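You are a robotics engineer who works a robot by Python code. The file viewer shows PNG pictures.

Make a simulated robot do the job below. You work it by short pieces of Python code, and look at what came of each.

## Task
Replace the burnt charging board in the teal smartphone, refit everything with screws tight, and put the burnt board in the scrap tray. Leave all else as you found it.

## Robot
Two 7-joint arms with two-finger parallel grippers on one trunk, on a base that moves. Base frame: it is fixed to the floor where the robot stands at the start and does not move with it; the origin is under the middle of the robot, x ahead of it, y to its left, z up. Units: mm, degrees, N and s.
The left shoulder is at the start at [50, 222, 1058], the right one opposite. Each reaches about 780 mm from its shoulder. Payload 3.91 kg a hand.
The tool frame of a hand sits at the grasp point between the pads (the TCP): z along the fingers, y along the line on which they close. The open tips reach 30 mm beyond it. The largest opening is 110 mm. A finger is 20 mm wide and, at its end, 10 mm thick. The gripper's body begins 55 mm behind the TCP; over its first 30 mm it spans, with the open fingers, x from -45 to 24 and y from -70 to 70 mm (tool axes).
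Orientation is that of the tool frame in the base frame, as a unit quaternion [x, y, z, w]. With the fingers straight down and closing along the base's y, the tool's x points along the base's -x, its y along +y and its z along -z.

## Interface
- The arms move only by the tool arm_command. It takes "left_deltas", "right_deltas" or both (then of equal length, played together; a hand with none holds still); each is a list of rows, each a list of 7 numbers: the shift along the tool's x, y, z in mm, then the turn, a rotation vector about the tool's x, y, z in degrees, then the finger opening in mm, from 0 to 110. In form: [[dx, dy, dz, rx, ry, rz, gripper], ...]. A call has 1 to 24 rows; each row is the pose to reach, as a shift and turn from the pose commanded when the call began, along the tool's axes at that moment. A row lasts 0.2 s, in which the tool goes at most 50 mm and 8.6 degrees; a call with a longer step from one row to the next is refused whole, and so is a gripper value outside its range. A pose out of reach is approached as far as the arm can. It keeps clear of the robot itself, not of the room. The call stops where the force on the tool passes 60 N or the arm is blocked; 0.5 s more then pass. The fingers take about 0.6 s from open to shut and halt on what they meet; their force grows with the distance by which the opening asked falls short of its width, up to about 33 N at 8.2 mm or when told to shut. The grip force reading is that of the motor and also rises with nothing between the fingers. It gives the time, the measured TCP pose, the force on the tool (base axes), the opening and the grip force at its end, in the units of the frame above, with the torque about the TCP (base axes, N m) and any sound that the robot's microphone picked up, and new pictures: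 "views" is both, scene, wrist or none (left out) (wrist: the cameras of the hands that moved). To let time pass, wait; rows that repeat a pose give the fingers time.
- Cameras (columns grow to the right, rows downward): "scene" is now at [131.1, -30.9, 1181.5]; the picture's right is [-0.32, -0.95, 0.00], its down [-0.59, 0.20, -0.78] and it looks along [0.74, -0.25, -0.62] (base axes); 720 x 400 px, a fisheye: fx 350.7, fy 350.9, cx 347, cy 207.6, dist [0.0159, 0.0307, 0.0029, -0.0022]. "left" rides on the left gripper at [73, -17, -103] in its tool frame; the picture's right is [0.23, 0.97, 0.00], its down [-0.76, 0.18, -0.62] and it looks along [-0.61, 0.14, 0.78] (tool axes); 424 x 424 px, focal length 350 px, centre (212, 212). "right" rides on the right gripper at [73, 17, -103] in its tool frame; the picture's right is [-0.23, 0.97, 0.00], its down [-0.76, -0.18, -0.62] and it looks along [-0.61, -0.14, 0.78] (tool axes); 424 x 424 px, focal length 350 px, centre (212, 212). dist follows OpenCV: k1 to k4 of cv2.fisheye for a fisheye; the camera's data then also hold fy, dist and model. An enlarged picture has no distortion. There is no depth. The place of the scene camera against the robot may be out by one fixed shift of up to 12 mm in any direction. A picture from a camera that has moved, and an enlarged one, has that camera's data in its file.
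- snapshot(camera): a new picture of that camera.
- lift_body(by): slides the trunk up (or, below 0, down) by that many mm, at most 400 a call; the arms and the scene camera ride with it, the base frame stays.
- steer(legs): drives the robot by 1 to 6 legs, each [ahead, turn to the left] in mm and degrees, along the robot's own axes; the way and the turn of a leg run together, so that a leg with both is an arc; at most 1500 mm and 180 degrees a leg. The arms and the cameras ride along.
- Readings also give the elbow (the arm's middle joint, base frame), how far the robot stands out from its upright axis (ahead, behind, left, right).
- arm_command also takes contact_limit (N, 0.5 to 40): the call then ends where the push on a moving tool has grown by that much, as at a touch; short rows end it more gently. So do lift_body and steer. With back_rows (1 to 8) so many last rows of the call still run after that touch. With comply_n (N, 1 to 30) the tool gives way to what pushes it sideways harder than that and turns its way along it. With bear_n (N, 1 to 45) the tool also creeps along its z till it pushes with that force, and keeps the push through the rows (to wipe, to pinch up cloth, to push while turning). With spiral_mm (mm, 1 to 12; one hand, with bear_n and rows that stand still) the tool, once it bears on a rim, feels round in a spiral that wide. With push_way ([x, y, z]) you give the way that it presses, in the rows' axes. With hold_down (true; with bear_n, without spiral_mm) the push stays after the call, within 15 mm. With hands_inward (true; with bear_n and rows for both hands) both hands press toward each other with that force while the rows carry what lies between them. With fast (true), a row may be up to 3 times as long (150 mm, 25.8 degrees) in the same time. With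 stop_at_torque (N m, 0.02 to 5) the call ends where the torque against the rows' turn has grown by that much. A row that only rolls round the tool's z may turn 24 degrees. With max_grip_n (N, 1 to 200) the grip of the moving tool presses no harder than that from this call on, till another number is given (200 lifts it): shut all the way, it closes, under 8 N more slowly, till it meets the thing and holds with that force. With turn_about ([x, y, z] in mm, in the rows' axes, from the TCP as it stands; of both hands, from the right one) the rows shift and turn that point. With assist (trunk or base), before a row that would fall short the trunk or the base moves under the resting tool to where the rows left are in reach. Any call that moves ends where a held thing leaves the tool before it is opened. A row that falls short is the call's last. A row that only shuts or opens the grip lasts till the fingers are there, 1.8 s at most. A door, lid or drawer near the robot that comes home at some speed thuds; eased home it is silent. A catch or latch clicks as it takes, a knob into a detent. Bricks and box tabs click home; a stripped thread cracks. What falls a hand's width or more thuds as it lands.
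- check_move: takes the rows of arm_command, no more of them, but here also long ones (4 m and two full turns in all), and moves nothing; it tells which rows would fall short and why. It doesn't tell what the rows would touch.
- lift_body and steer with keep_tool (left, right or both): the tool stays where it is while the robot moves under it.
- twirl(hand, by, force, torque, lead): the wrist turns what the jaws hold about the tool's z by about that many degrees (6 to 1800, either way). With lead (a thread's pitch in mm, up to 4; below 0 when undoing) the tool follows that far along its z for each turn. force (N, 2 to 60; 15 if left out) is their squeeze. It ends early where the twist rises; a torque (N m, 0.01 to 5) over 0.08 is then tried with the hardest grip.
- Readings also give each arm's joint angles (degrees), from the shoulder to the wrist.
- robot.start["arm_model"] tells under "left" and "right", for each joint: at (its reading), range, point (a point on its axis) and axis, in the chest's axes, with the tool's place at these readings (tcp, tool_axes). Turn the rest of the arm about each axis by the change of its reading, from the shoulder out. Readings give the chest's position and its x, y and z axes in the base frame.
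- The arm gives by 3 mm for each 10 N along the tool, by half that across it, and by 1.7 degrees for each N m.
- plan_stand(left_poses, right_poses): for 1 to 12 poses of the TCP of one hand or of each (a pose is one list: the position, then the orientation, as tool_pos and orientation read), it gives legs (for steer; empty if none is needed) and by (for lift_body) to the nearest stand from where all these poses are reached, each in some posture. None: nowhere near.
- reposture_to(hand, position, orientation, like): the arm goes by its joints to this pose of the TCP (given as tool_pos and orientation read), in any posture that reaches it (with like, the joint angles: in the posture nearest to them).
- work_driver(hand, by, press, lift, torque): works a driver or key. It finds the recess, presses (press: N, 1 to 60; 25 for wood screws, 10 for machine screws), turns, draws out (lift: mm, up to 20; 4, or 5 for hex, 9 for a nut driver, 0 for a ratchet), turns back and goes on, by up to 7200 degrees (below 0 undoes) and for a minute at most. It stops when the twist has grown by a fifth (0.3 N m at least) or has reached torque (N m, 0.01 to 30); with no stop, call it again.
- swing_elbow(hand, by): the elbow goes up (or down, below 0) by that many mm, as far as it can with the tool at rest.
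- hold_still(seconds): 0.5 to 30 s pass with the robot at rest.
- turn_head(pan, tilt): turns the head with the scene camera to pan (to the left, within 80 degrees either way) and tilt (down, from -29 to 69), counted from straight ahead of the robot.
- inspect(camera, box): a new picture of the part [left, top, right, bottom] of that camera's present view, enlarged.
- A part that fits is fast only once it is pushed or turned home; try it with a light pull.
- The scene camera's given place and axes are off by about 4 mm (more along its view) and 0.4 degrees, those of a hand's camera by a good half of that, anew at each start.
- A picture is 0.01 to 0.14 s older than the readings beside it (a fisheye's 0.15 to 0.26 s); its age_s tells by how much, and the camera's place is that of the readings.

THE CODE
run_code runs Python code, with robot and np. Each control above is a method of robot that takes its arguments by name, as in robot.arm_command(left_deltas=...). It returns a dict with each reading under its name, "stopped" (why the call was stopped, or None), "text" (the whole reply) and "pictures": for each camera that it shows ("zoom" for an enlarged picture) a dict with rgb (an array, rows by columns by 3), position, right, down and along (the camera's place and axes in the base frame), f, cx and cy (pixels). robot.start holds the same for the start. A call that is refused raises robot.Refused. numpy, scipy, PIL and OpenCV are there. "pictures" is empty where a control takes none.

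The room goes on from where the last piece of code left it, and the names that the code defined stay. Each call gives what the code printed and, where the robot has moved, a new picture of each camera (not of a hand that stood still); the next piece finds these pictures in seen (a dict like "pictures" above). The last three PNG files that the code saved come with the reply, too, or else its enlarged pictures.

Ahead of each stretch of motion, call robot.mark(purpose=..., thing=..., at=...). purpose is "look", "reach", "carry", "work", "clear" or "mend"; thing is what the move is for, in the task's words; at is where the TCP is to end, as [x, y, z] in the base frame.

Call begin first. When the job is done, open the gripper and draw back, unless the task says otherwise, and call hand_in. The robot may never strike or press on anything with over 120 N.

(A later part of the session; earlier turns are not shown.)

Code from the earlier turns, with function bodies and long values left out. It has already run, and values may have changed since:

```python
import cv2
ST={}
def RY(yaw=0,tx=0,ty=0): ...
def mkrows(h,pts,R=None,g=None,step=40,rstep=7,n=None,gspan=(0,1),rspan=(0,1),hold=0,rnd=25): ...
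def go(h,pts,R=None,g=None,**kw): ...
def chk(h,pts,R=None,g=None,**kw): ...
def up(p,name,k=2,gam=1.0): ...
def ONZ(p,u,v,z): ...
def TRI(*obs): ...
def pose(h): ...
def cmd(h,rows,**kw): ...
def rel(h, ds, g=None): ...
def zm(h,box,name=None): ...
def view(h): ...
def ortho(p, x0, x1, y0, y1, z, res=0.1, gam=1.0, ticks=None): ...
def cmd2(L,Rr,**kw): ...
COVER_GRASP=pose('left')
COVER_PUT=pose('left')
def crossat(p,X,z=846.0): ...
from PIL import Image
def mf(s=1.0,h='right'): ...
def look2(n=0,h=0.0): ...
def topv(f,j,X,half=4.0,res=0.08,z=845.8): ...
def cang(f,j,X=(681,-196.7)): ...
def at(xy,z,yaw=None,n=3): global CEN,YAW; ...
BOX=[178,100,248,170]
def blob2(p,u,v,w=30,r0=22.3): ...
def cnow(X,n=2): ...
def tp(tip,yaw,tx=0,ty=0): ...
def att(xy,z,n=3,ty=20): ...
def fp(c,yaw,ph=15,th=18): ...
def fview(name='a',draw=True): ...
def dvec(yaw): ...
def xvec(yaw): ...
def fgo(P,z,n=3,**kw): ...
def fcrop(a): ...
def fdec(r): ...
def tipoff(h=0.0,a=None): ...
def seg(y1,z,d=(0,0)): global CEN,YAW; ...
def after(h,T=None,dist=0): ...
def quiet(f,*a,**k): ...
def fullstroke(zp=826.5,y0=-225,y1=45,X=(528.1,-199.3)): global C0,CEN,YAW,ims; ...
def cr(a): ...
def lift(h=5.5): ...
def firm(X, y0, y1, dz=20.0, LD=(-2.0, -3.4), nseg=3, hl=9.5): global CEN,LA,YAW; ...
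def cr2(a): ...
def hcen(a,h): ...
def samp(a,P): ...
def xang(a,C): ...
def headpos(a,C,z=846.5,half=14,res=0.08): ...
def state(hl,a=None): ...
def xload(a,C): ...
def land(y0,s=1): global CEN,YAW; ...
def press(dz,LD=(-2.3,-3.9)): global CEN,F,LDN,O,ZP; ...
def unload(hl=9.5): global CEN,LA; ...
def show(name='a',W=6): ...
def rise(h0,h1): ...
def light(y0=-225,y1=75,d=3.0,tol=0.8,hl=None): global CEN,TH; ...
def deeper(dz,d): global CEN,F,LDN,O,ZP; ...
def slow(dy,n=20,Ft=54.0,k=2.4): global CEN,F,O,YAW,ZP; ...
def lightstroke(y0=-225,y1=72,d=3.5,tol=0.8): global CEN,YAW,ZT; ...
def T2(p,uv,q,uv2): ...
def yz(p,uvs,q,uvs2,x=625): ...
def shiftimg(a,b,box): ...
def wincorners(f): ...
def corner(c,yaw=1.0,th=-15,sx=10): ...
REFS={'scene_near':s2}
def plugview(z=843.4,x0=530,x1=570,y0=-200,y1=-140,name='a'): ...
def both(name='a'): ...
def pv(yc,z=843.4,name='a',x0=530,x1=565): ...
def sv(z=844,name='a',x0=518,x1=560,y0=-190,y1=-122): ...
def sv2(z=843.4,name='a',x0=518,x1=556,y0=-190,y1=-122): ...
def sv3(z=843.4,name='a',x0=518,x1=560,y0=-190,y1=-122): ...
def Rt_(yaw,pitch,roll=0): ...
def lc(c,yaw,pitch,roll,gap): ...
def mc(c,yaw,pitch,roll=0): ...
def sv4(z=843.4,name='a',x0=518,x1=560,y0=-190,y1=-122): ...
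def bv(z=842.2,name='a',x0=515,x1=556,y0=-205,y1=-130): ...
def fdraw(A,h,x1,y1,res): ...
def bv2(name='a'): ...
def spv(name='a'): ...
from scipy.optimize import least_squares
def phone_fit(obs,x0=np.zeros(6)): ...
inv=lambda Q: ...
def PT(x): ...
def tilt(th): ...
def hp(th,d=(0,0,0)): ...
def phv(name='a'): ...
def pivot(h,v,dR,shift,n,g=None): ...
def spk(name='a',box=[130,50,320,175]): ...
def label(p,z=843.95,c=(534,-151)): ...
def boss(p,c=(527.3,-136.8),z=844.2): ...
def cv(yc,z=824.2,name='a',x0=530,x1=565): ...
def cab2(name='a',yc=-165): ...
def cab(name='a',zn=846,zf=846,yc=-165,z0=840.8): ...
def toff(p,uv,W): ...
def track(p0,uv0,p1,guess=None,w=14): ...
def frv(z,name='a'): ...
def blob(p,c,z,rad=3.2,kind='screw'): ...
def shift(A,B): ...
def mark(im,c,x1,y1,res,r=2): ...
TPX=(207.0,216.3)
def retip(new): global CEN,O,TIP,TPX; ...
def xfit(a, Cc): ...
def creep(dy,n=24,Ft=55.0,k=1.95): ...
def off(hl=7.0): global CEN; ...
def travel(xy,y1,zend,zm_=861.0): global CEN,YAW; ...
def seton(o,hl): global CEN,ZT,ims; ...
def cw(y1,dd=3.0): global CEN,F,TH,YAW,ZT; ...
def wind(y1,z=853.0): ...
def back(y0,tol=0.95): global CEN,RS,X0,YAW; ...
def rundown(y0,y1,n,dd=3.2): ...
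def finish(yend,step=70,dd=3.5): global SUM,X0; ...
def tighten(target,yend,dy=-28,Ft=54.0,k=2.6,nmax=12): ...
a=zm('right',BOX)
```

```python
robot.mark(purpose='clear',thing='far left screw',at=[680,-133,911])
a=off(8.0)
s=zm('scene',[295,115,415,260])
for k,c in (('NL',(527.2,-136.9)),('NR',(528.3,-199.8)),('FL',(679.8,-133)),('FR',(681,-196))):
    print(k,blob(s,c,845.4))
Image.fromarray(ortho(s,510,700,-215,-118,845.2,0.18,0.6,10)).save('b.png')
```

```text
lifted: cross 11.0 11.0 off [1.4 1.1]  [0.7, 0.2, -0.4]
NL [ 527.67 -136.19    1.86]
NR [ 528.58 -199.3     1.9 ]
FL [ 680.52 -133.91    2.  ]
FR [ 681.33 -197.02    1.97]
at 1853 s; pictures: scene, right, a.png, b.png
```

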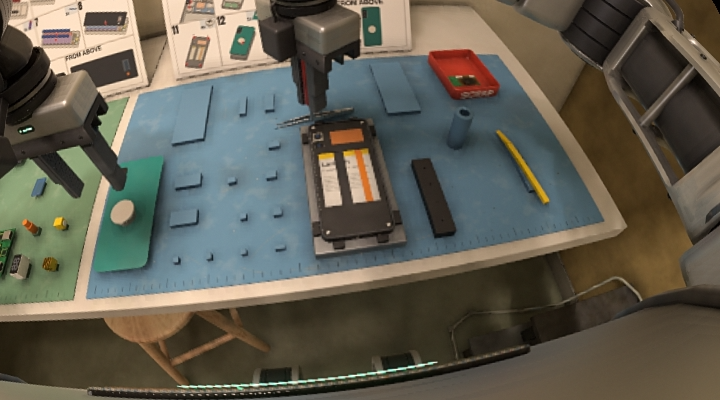

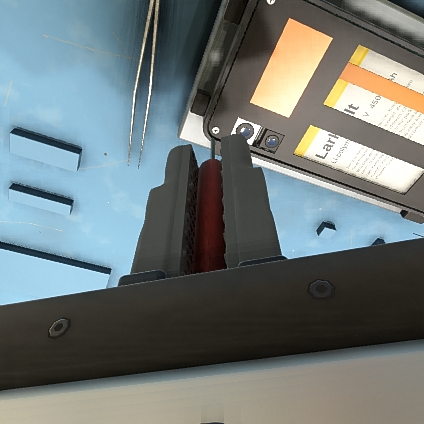

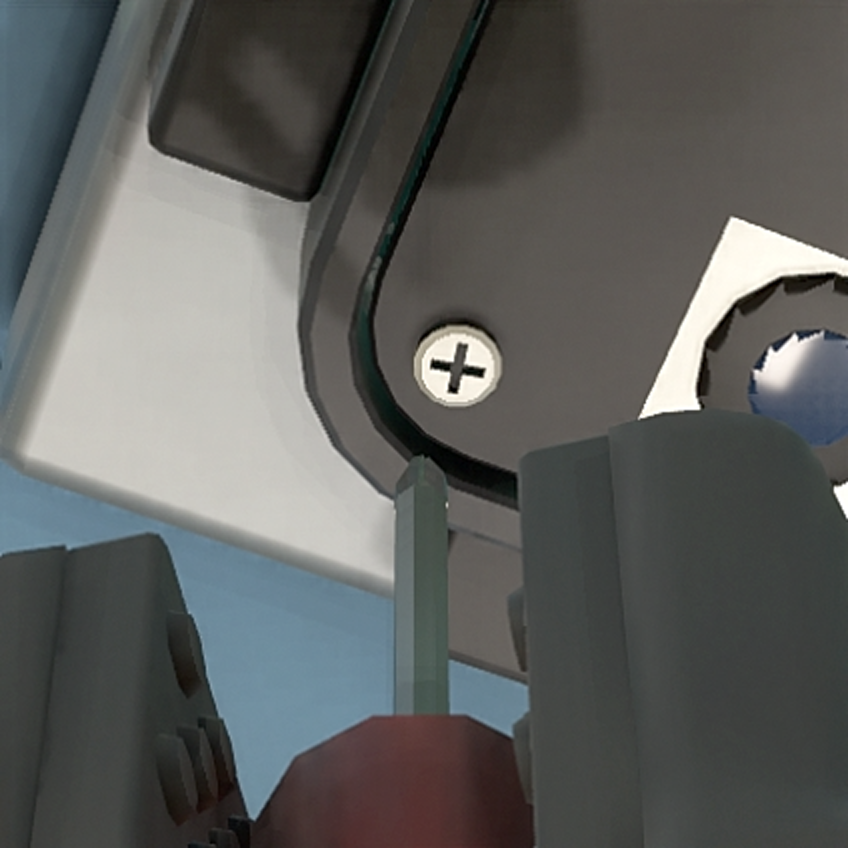

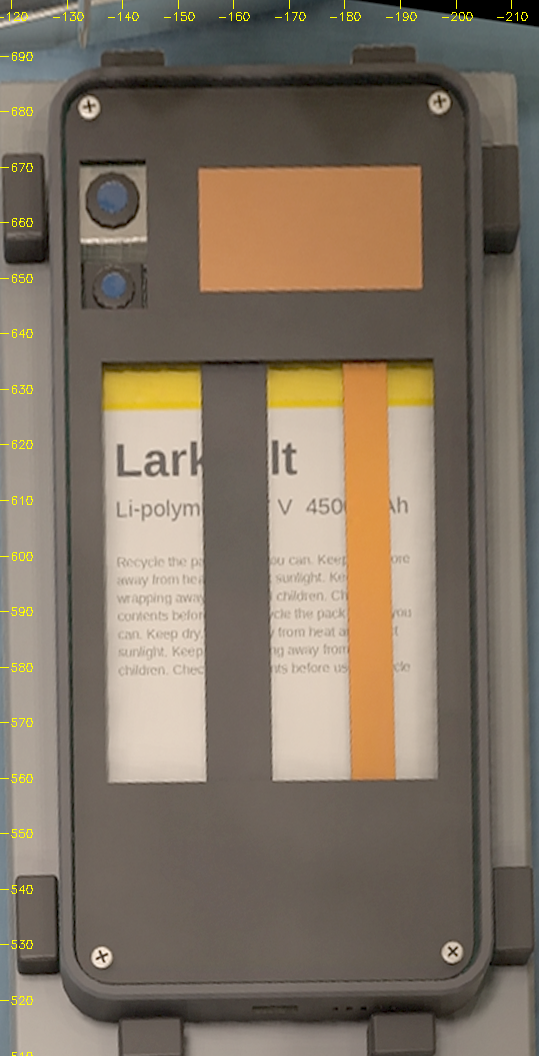

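```python
robot.mark(purpose='carry',thing='screwdriver',at=[648,-320.6,909])
travel((651.2,-320.8),0,884.0,zm_=893)
a=zm('right',[168,90,258,180]);up(a,'a',2,0.8)
d=zm('scene',[440,85,485,135]);up(d,'b',1.2,0.7)
```

```text
right read [ 648.6 -321.7  941. ] [ 0.11  0.11 -0.11] F [0.7, 0.2, -0.8] T [0.0, 0.0, 0.03] gap 11.2 gf 32.5 t 1857.0 stopped: None
   > left_mean force: [0.04, 0.02, 0.08]
   > right_mean force: [-0.18, 0.02, -0.2]
   > stops so far: 1, the hardest at 62 N
['right_joint angles: [87.7, 49.7, -73.7, 112.5, -85.7, 103.7, -117.7]', "right joints allow a turn about the tool's z of: [290.0, -50.0]"]
at 1857 s; pictures: scene, right, a.png, b.png
```

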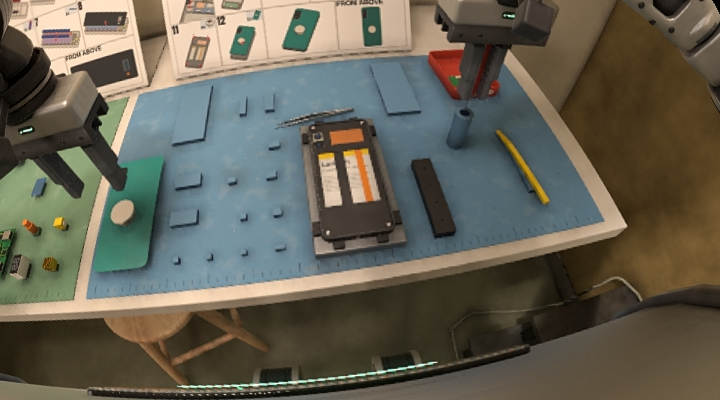

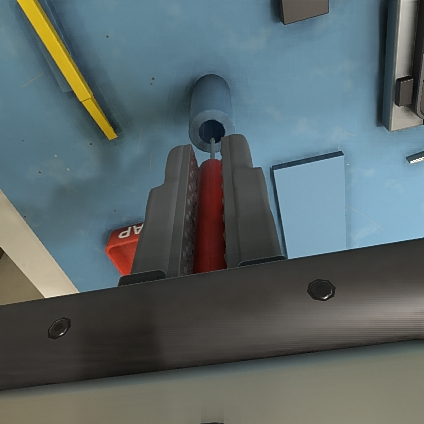

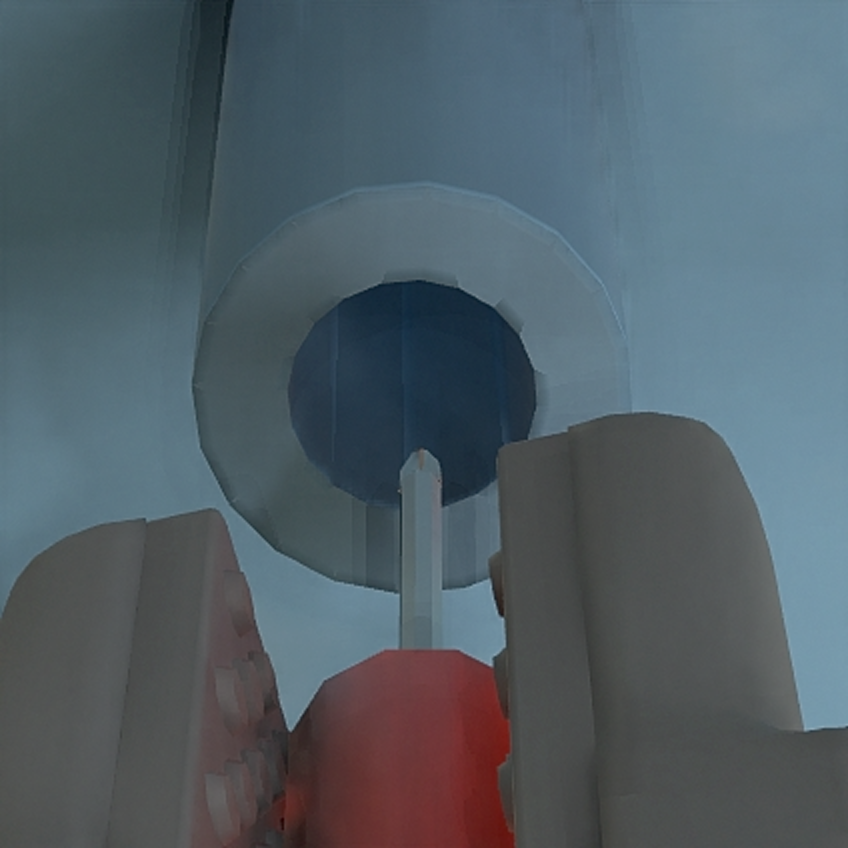

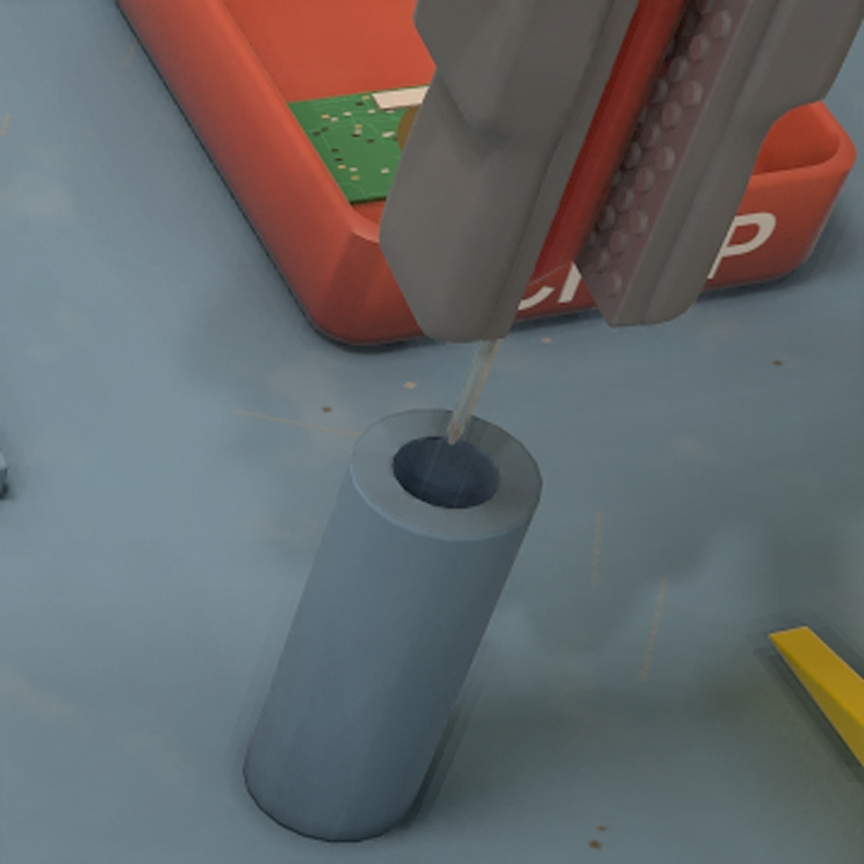

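```python
tip_,e1=TRI((d,452/1.2,445/1.2),(a,421/2,449/2));ho,e2=TRI((d,446/1.2,472/1.2),(a,413/2,394/2));df=tip_-ho;print(tip_,ho,df,e1,e2)
p0,R0=pose('right');dxy=np.array([0.7,0])-df[:2]
assert np.hypot(*dxy)<3
go('right',[p0+[*dxy,-5],[p0[0]+dxy[0],p0[1]+dxy[1],909.3]],n=8,rnd=2,hold=1,contact_limit=3)
a=zm('right',[168,90,258,180]);up(a,'a',2,0.8)
d=zm('scene',[440,85,485,135]);up(d,'b',1.2,0.7)
```

```text
[ 651.74 -320.5   881.46] [ 650.16 -320.36  878.31] [ 1.57 -0.14  3.15] [0.31, 0.31] [0.55, 0.55]
right read [ 648.9 -320.4  907.5] [ 0.11  0.11 -0.11] F [-0.4, -0.3, 0.1] T [0.0, 0.0, -0.02] gap 11.2 gf 33.3 t 1859.2 stopped: None
   > stops so far: 1, the hardest at 62 N
at 1859 s; pictures: scene, right, a.png, b.png
```

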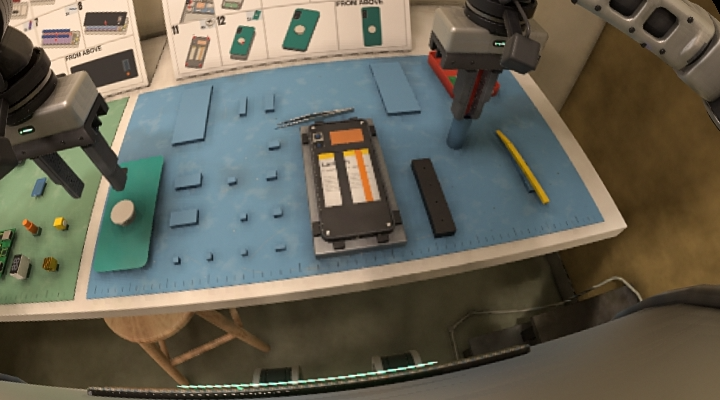

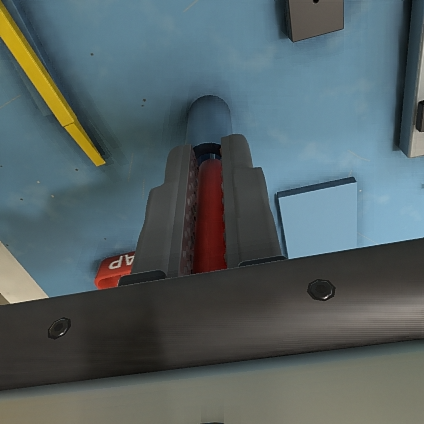

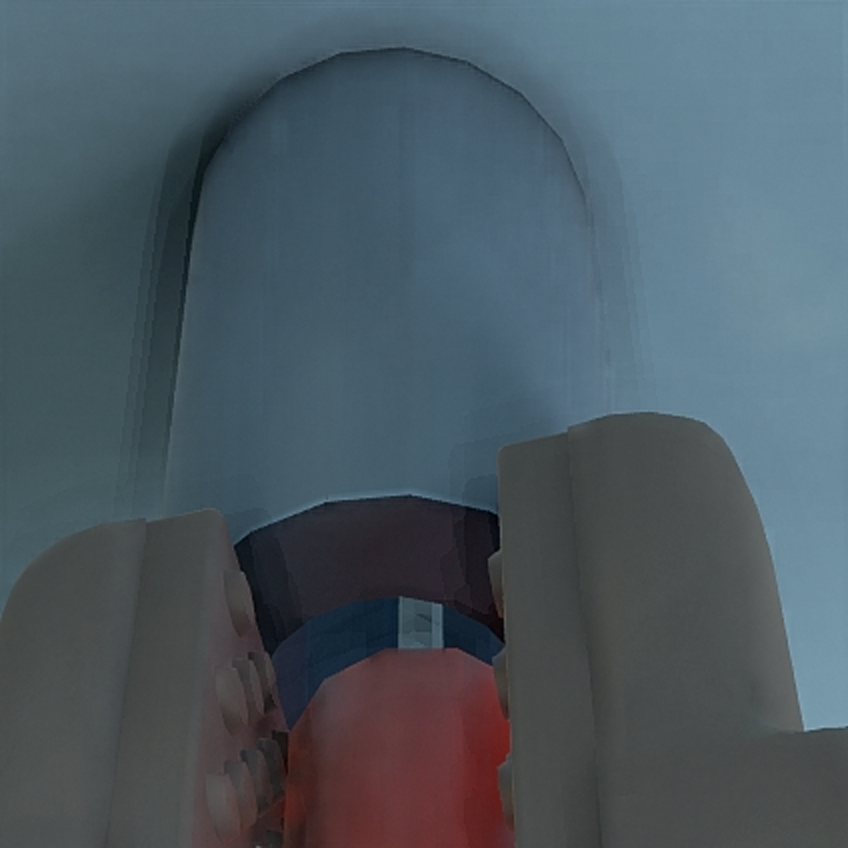

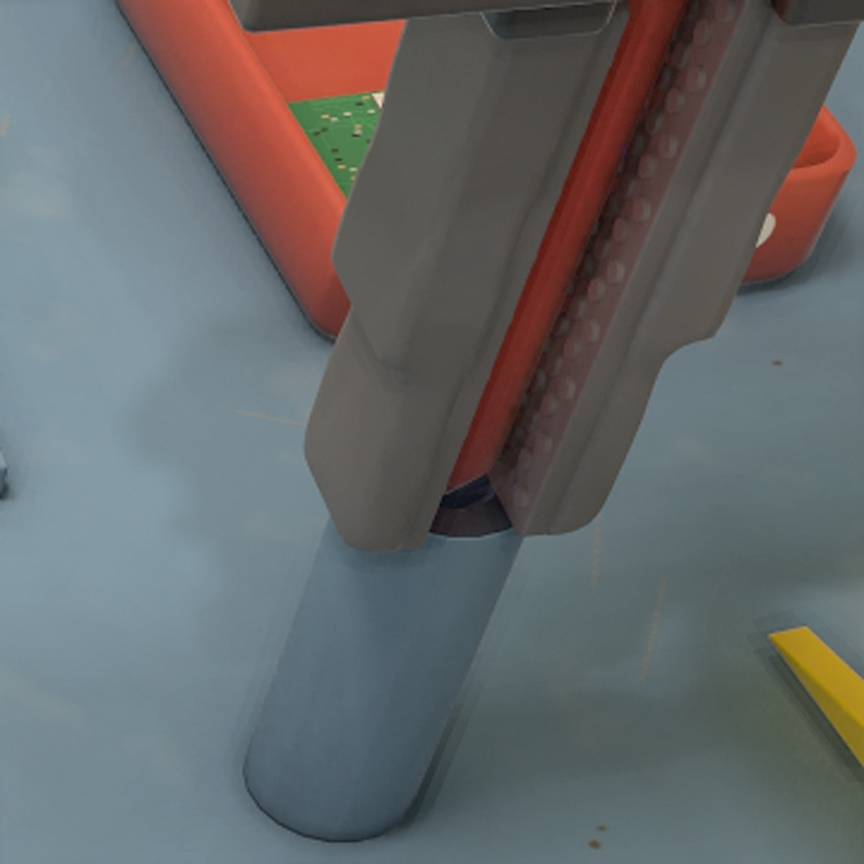

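```python
p0,R0=pose('right');zt=p0[2]-30.7
def circ(pts,z,r):
    P=np.array([ONZ(a,u/2,v/2,z)[:2] for u,v in pts]);s=least_squares(lambda c:np.linalg.norm(P-c,axis=1)-r,P.mean(0)+[5,0]);return s.x,np.round(s.fun,2)
hc=circ([(272,650),(330,612),(398,597),(445,604),(500,635)],zt,6.7);print('hole',hc)
for zz in (7,9,11): print('handle',zz,circ([(290,730),(325,678),(388,650),(458,650),(495,670)],zt+zz,6.0))
print(p0+R0.apply([-2.1,0,26]))
```

```text
hole (array([ 650.37, -321.99]), array([ 0.16, -0.14, -0.05,  0.02,  0.09]))
handle 7 (array([ 648.62, -320.48]), array([-0.03,  0.02, -0.03,  0.09, -0.08]))
handle 9 (array([ 647.53, -320.2 ]), array([-0.06,  0.03, -0.01,  0.09, -0.11]))
handle 11 (array([ 646.44, -319.92]), array([-0.08,  0.04,  0.01,  0.09, -0.13]))
[ 649.16 -320.57  883.3 ]
at 1859 s; pictures: none, as the robot has not moved
```

```python
cmd('right',rel('right',[[0.7,-0.7,0.2],[1.3,-1.4,0.3],[1.3,-1.4,0.3]]),contact_limit=3)
a=zm('right',[168,90,258,180]);p0,R0=pose('right');up(a,'a',2,0.8)
robot.mark(purpose='clear',thing='screwdriver',at=[649,-322,975])
cmd('right',rel('right',[[0,0,0]]*6,[12.8]*6))
c=view('right');up(c,'b',2,0.8)
```

```text
right read [ 648.9 -321.5  908.5] [ 0.11  0.11 -0.11] F [-0.6, 0.1, -0.4] T [0.02, -0.03, -0.04] gap 11.2 gf 32.6 t 1860.0 stopped: None
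   > stops so far: 1, the hardest at 62 N
right read [ 649.  -321.5  908.3] [ 0.11  0.11 -0.11] F [0.8, 0.8, -0.3] T [0.0, 0.01, -0.02] gap 12.9 gf 0.5 t 1861.8 stopped: None
   > left_mean force: [0.06, 0.07, 0.23]
   > right_mean force: [0.23, 0.01, -0.11]
   > stops so far: 1, the hardest at 62 N
at 1862 s; pictures: scene, a.png, b.png
```

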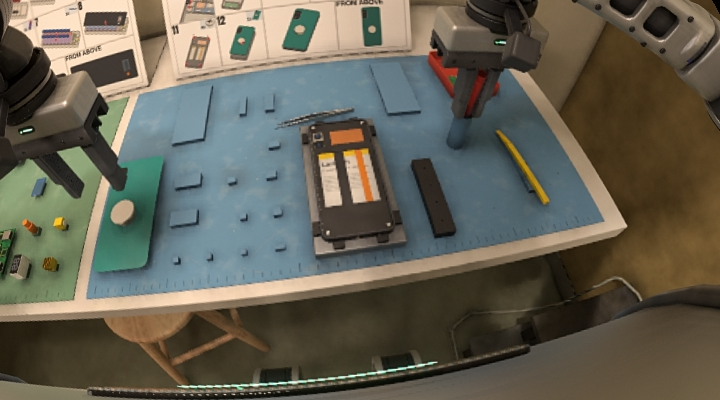

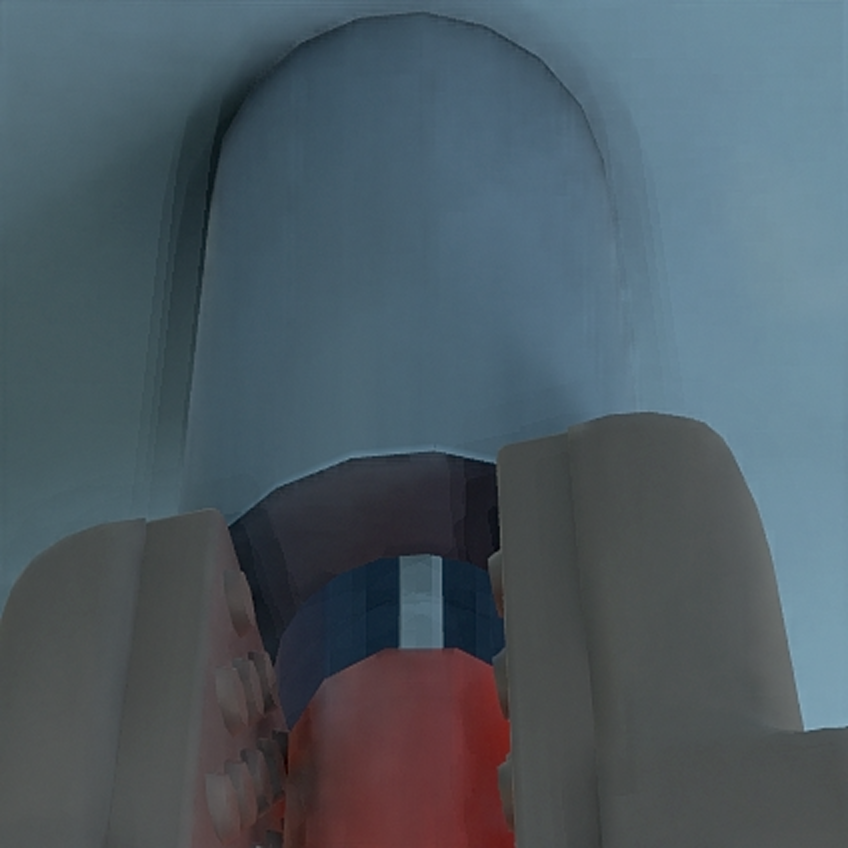

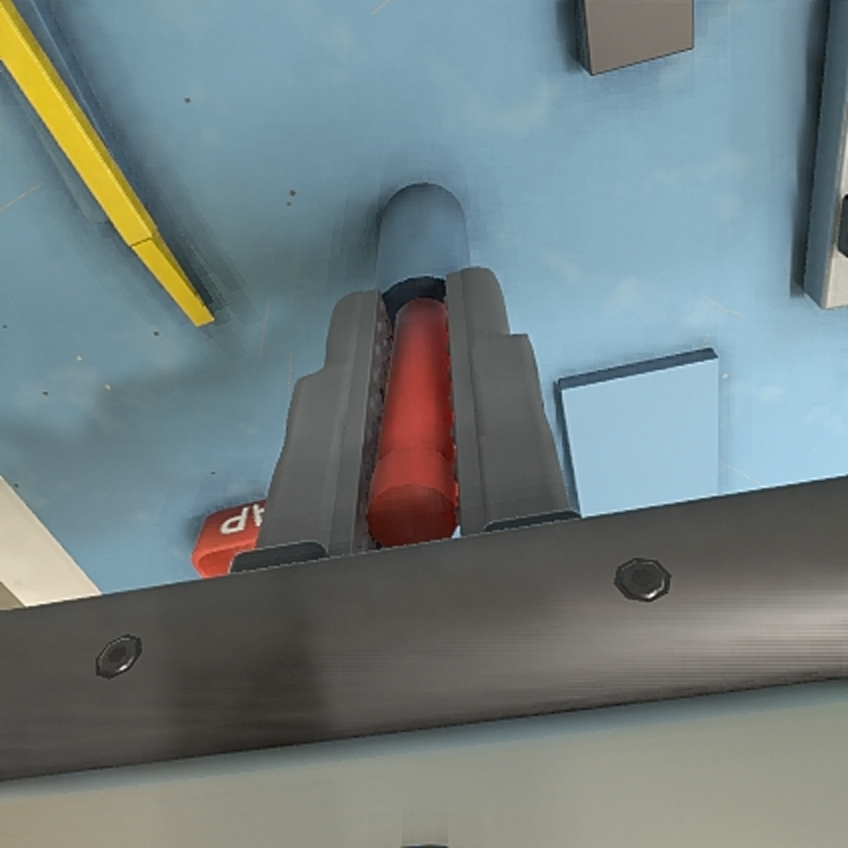

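```python
print(COVER_PUT,COVER_GRASP)
s=zm('scene',[80,145,180,280]);Image.fromarray(ortho(s,510,695,65,160,830,0.18,0.7,10)).save('a.png')
l=view('left');Image.fromarray(ortho(l,540,695,65,160,830,0.18,0.7,10)).save('b.png')
s2=zm('scene',[295,115,415,260]);REFS['scene_framed']=s2
Image.fromarray(ortho(s2,510,700,-215,-118,846.9,0.18,0.6,10)).save('c.png')
```

```text
(array([587.67, 113.93, 860.61]), Rotation.from_matrix(array([[-1.  ,  0.  ,  0.02],
                            [ 0.  ,  1.  , -0.  ],
                            [-0.02, -0.  , -1.  ]]))) (array([ 590.11, -166.81,  878.35]), Rotation.from_matrix(array([[-1., -0.,  0.],
                            [-0.,  1., -0.],
                            [-0., -0., -1.]])))
at 1862 s; pictures: a.png, b.png, c.png
```

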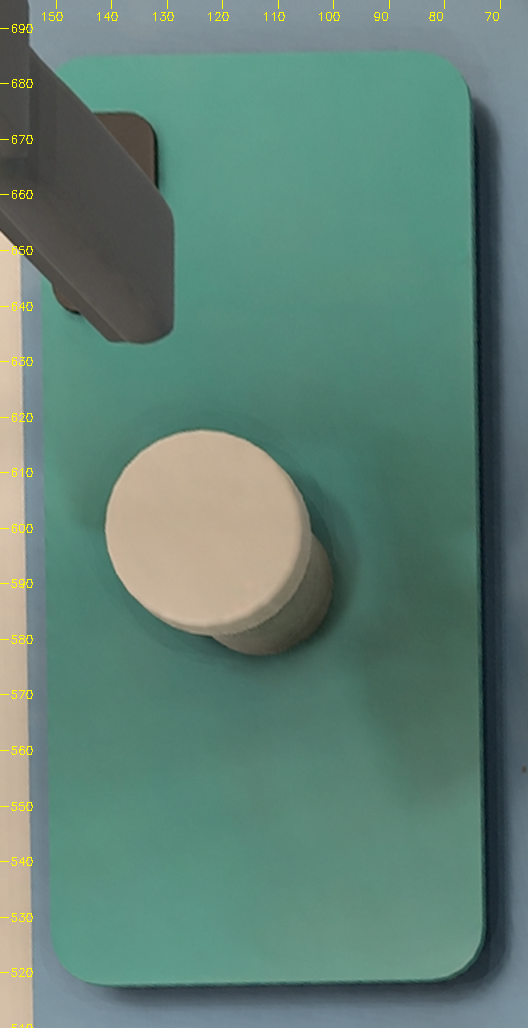

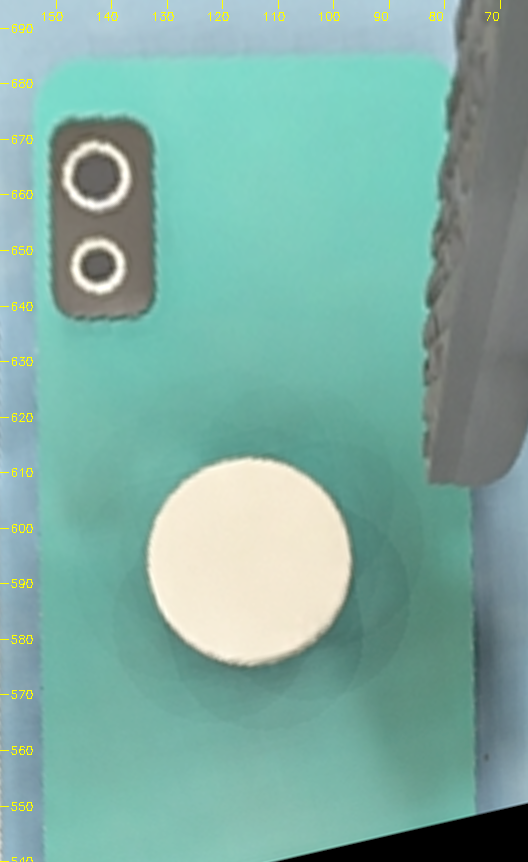

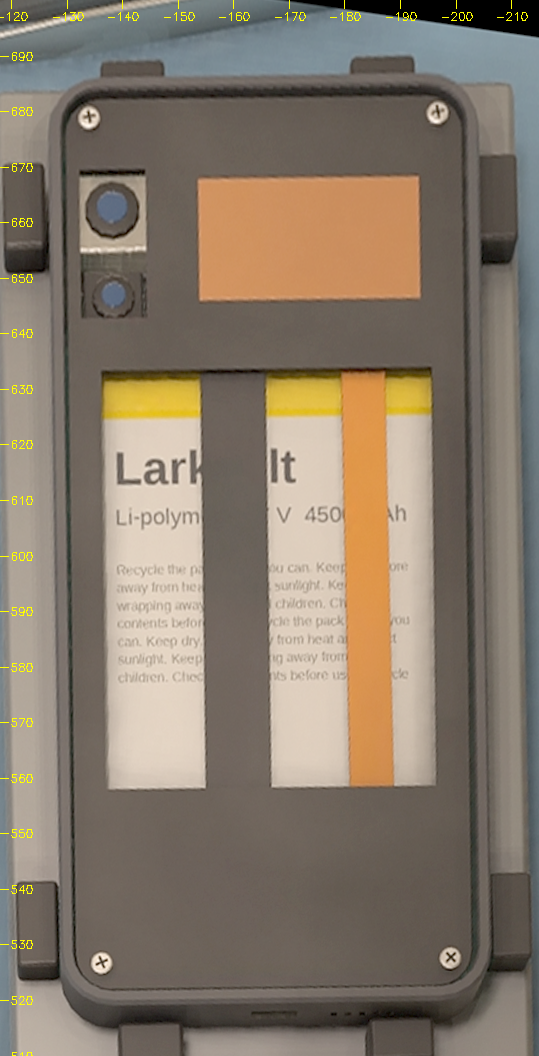

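```python
robot.mark(purpose='reach',thing='back cover',at=[588,113.5,861.5])
pr,_=pose('right')
Rr=mkrows('right',[pr+[0,0,3],pr+[0,0,68],[640,-335,990]],None,36,n=10,rnd=10,gspan=(0,0.06))
Rr=[[0,0,0,0,0,0,24.0]]+Rr
L=mkrows('left',[[588,113.6,880],[588,113.6,863]],RY(0),44,n=9,hold=2)
cmd2(L,Rr)
l=zm('left',[130,50,310,230]);Image.fromarray(fdraw(ortho(l,555,625,70,158,855.4,0.1,0.7,10),'left',625,158,0.1)).save('a.png')
d=zm('scene',[430,55,500,160]);up(d,'b',1.0,0.7)
```

```text
left read [588.6 111.9 861.9] [-0.    0.11 -0.11] F [0.0, -0.1, 0.1] T [0.0, 0.0, 0.0] gap 43.9 gf 0.1 t 1864.2 stopped: None
right read [ 641.7 -334.9  989.5] [ 0.11  0.11 -0.11] F [-0.3, -0.5, 0.8] T [0.0, -0.01, 0.01] gap 36.0 gf 0.1 t 1864.2 stopped: None
   > stops so far: 1, the hardest at 62 N
at 1864 s; pictures: scene, right, left, a.png, b.png
```

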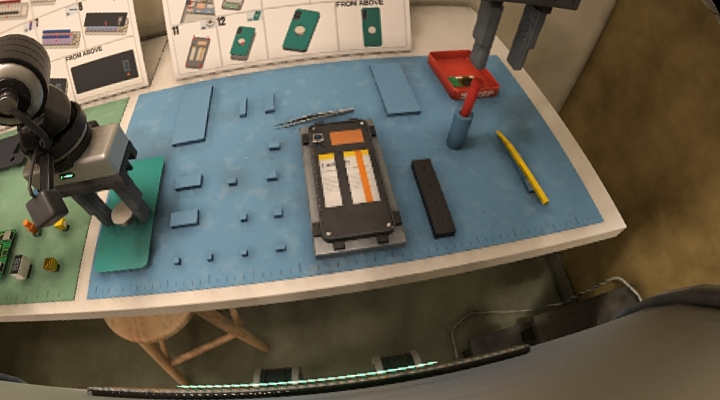

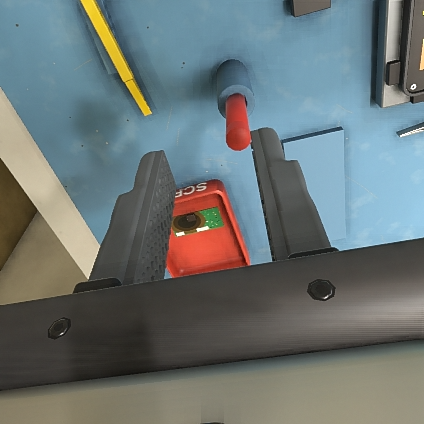

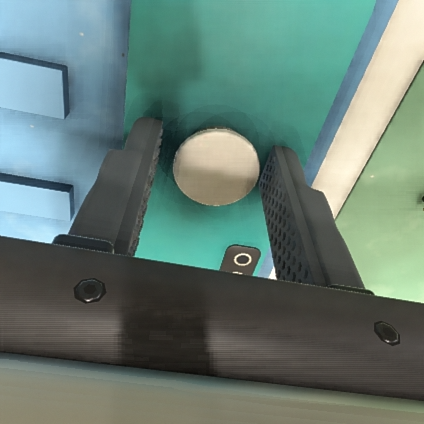

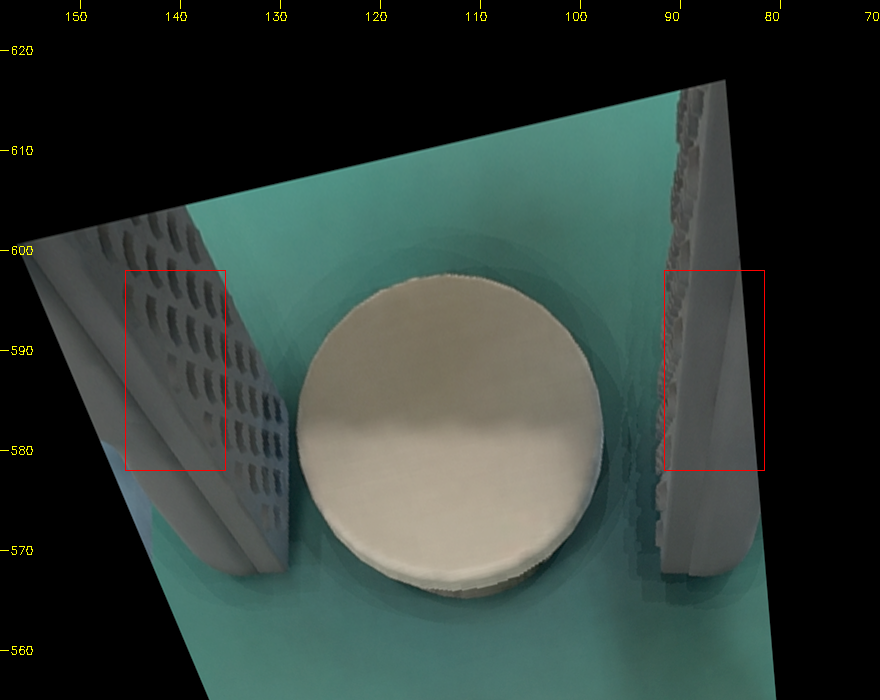

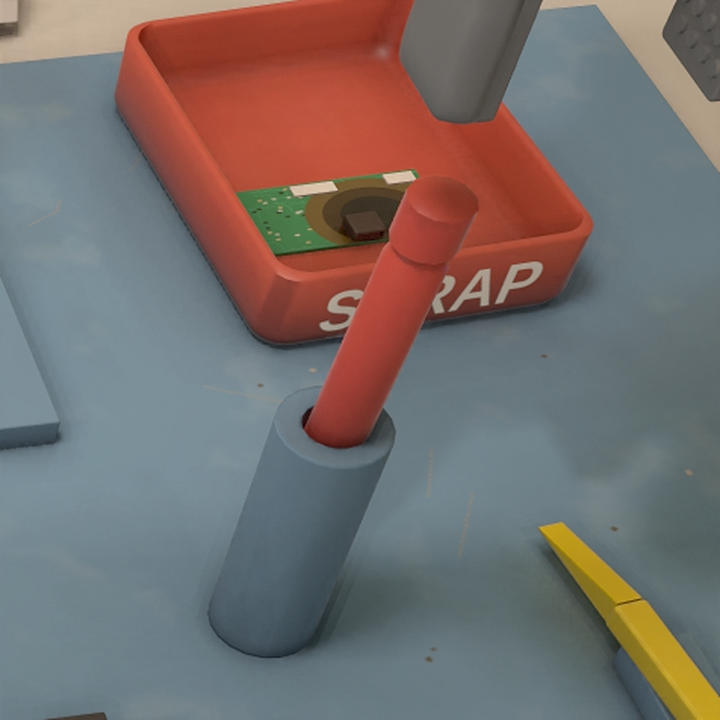

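```python
cmd('left',rel('left',[[0,0.3,-0.4],[0,0.4,-0.8]]+[[0,0.4,-0.8]]*4,[40,35,28,22,20,20]),max_grip_n=28)
print(ST['left_finger_gap'])
robot.mark(purpose='carry',thing='back cover',at=[590.4,-166.5,880])
cmd('left',rel('left',[[0,0,1],[0,0,3],[0,0,7],[0,0,12],[0,0,15]]))
s=zm('scene',[70,135,180,280]);Image.fromarray(ortho(s,510,695,65,160,844.8,0.18,0.7,10)).save('a.png')
```

```text
left read [588.7 112.5 861.4] [ 0.11 -0.11 -0.23] F [0.2, 0.0, 3.2] T [-0.06, 0.01, 0.0] gap 32.2 gf 26.2 t 1865.8 stopped: None
   > left_mean force: [-0.13, 0.64, 2.85]
   > right_mean force: [0.13, 0.13, 0.1]
   > stops so far: 1, the hardest at 62 N
32.2
left read [587.7 112.9 876.6] [ 0.11  0.   -0.23] F [0.0, -0.7, 0.3] T [0.05, -0.04, 0.01] gap 32.2 gf 26.3 t 1867.1 stopped: None
   > stops so far: 1, the hardest at 62 N
at 1867 s; pictures: scene, left, a.png
```

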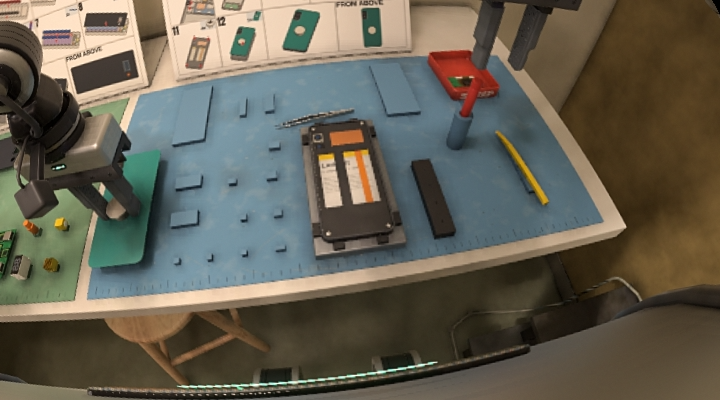

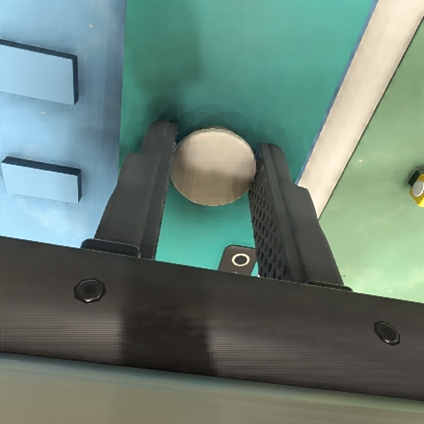

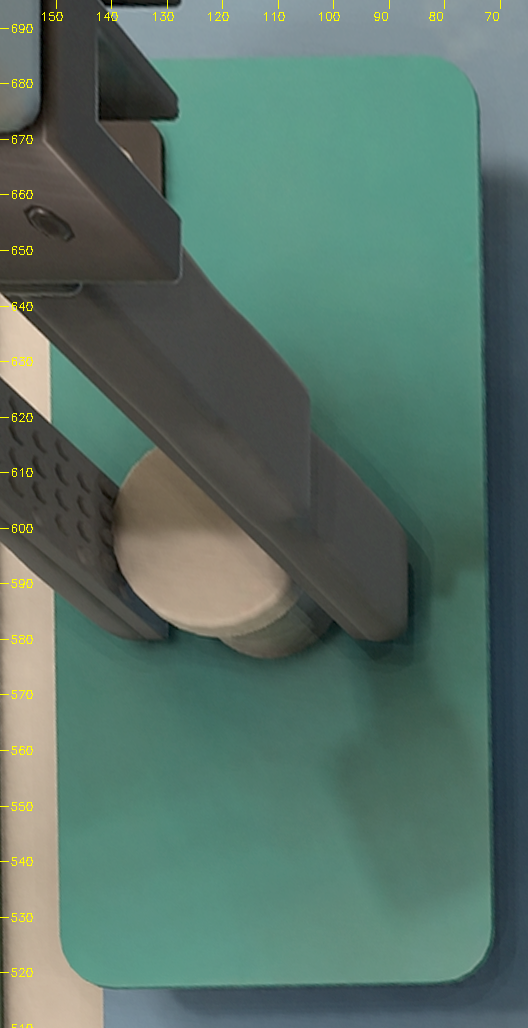

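```python
Rc=RY(0.15)
pts=[[588.5,100,902],[590.4,-150,902],[590.4,-166.3,895],[590.4,-166.3,884.5]]
chk('left',pts,Rc,n=16,rnd=18)
go('left',pts,Rc,n=16,rnd=18,hold=1)
def cov(z,name='a'):
    s=zm('scene',[295,105,415,260]);r_=zm('right',[340,0,424,130])
    A=ortho(s,510,700,-215,-118,z,0.18,0.6,10);B=ortho(REFS['scene_framed'],510,700,-215,-118,846.9,0.18,0.6,10)
    Image.fromarray(np.hstack([A,B])).save(name+'.png')
    s2=zm('scene',[305,190,410,255]);Image.fromarray(np.vstack([ortho(s2,512,545,-212,-120,z,0.09,0.6,5),ortho(REFS['scene_framed'],512,545,-212,-120,846.9,0.09,0.6,5)])).save('b.png');return s,r_,s2
s,r_,s2=cov(852.3)
```

```text
every row is in reach
left read [ 589.9 -167.2  883.6] [ 0.11 -0.11 -0.23] F [0.1, -0.2, -0.4] T [-0.01, -0.03, 0.0] gap 32.2 gf 26.5 t 1870.7 stopped: None
   > stops so far: 1, the hardest at 62 N
at 1871 s; pictures: scene, left, a.png, b.png
```

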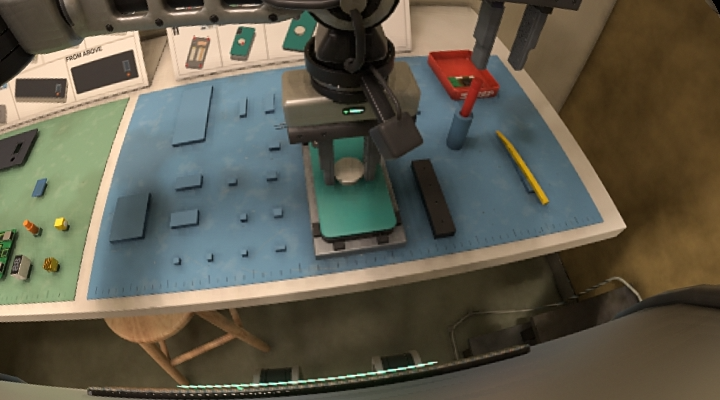

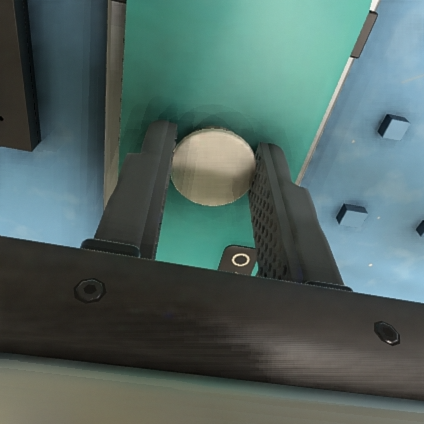

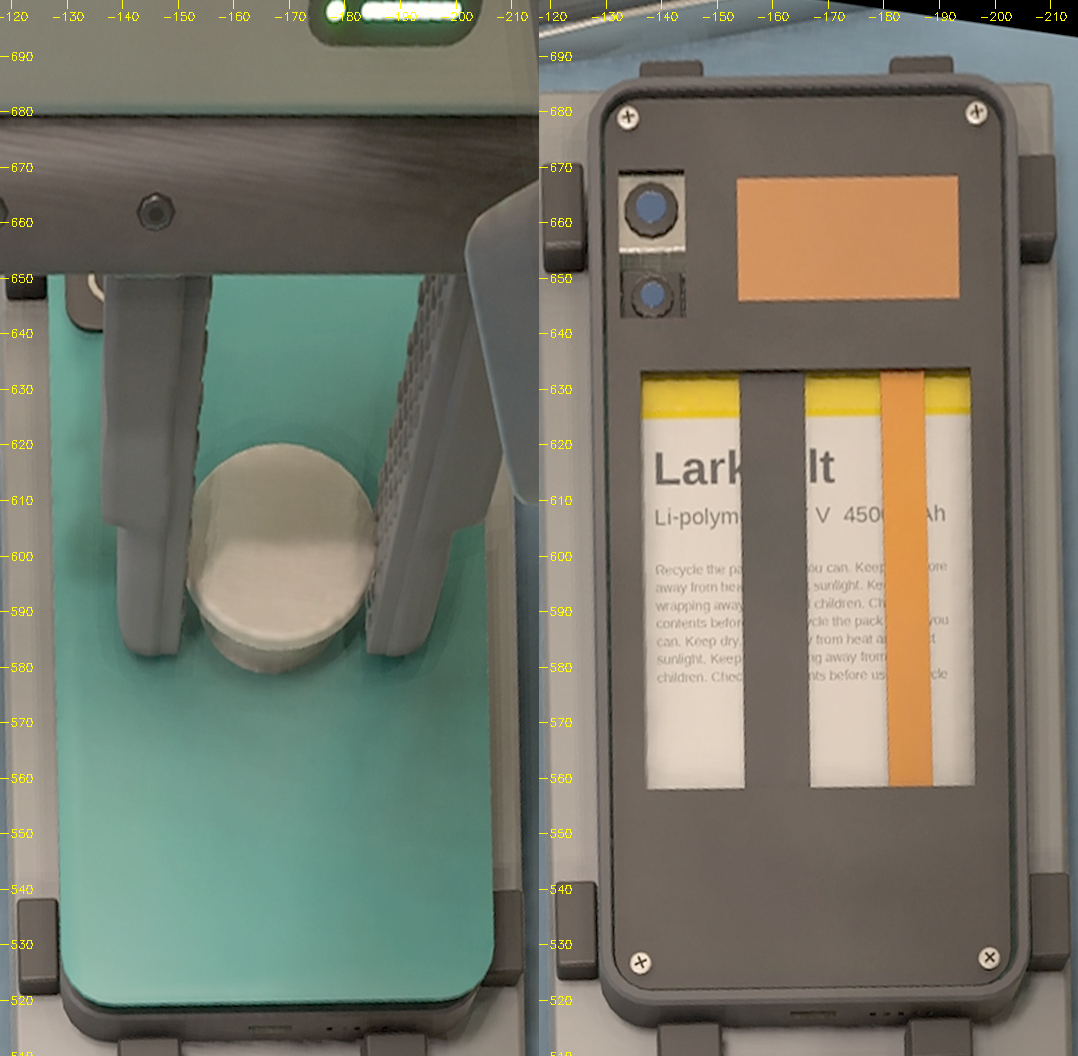

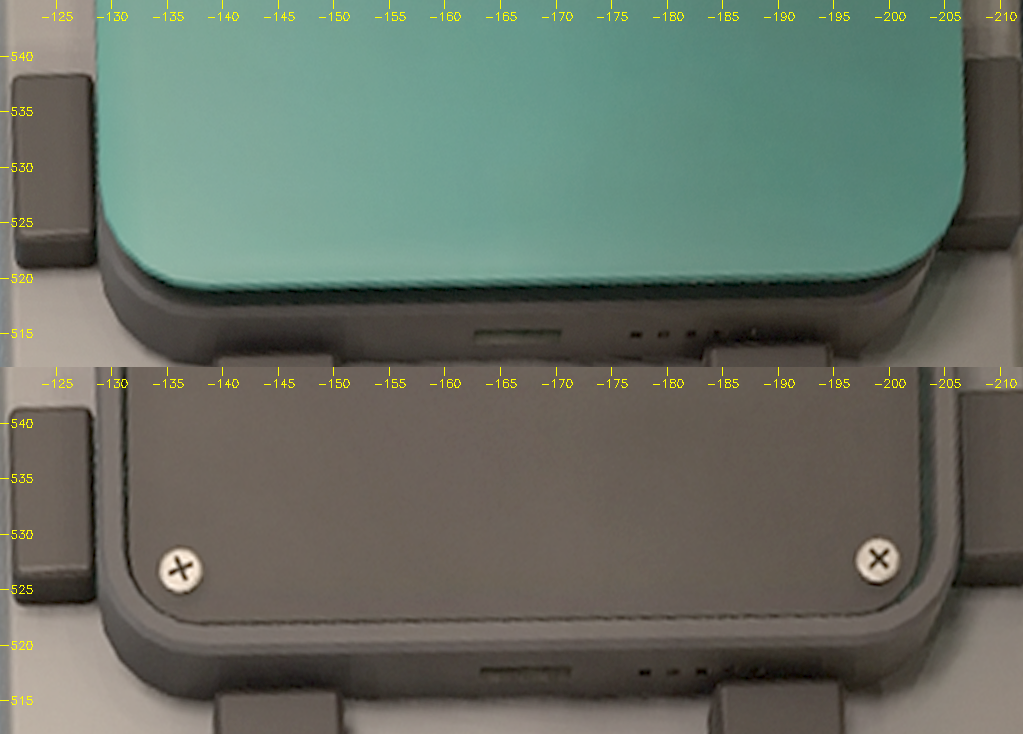

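```python
dx,dy=0.4,0.3
cmd('left',rel('left',[[dx,dy,z] for z in (-0.8,-1.8,-2.6,-3.3,-4.0,-4.7,-5.4,-6.1,-6.8)]),contact_limit=3)
s,r_,s2=cov(849.0)
```

```text
left read [ 591.3 -167.8  881.5] [ 0.11  0.   -0.11] F [-1.3, 0.7, 0.2] T [-0.02, 0.04, 0.0] gap 32.2 gf 26.2 t 1872.5 stopped: stopped in row 7 (left hand): the force on the tool changed by as much as was asked; the commanded pose now lies on the row's line, as far along as the tool got
   > stops so far: 1, the hardest at 62 N
   > stopped in row 7 (left hand): the force on the tool changed by as much as was asked; the commanded pose now lies on the row's line, as far along as the tool got
   est [ 591.33 -167.37  881.2 ]
at 1873 s; pictures: scene, left, a.png, b.png
```

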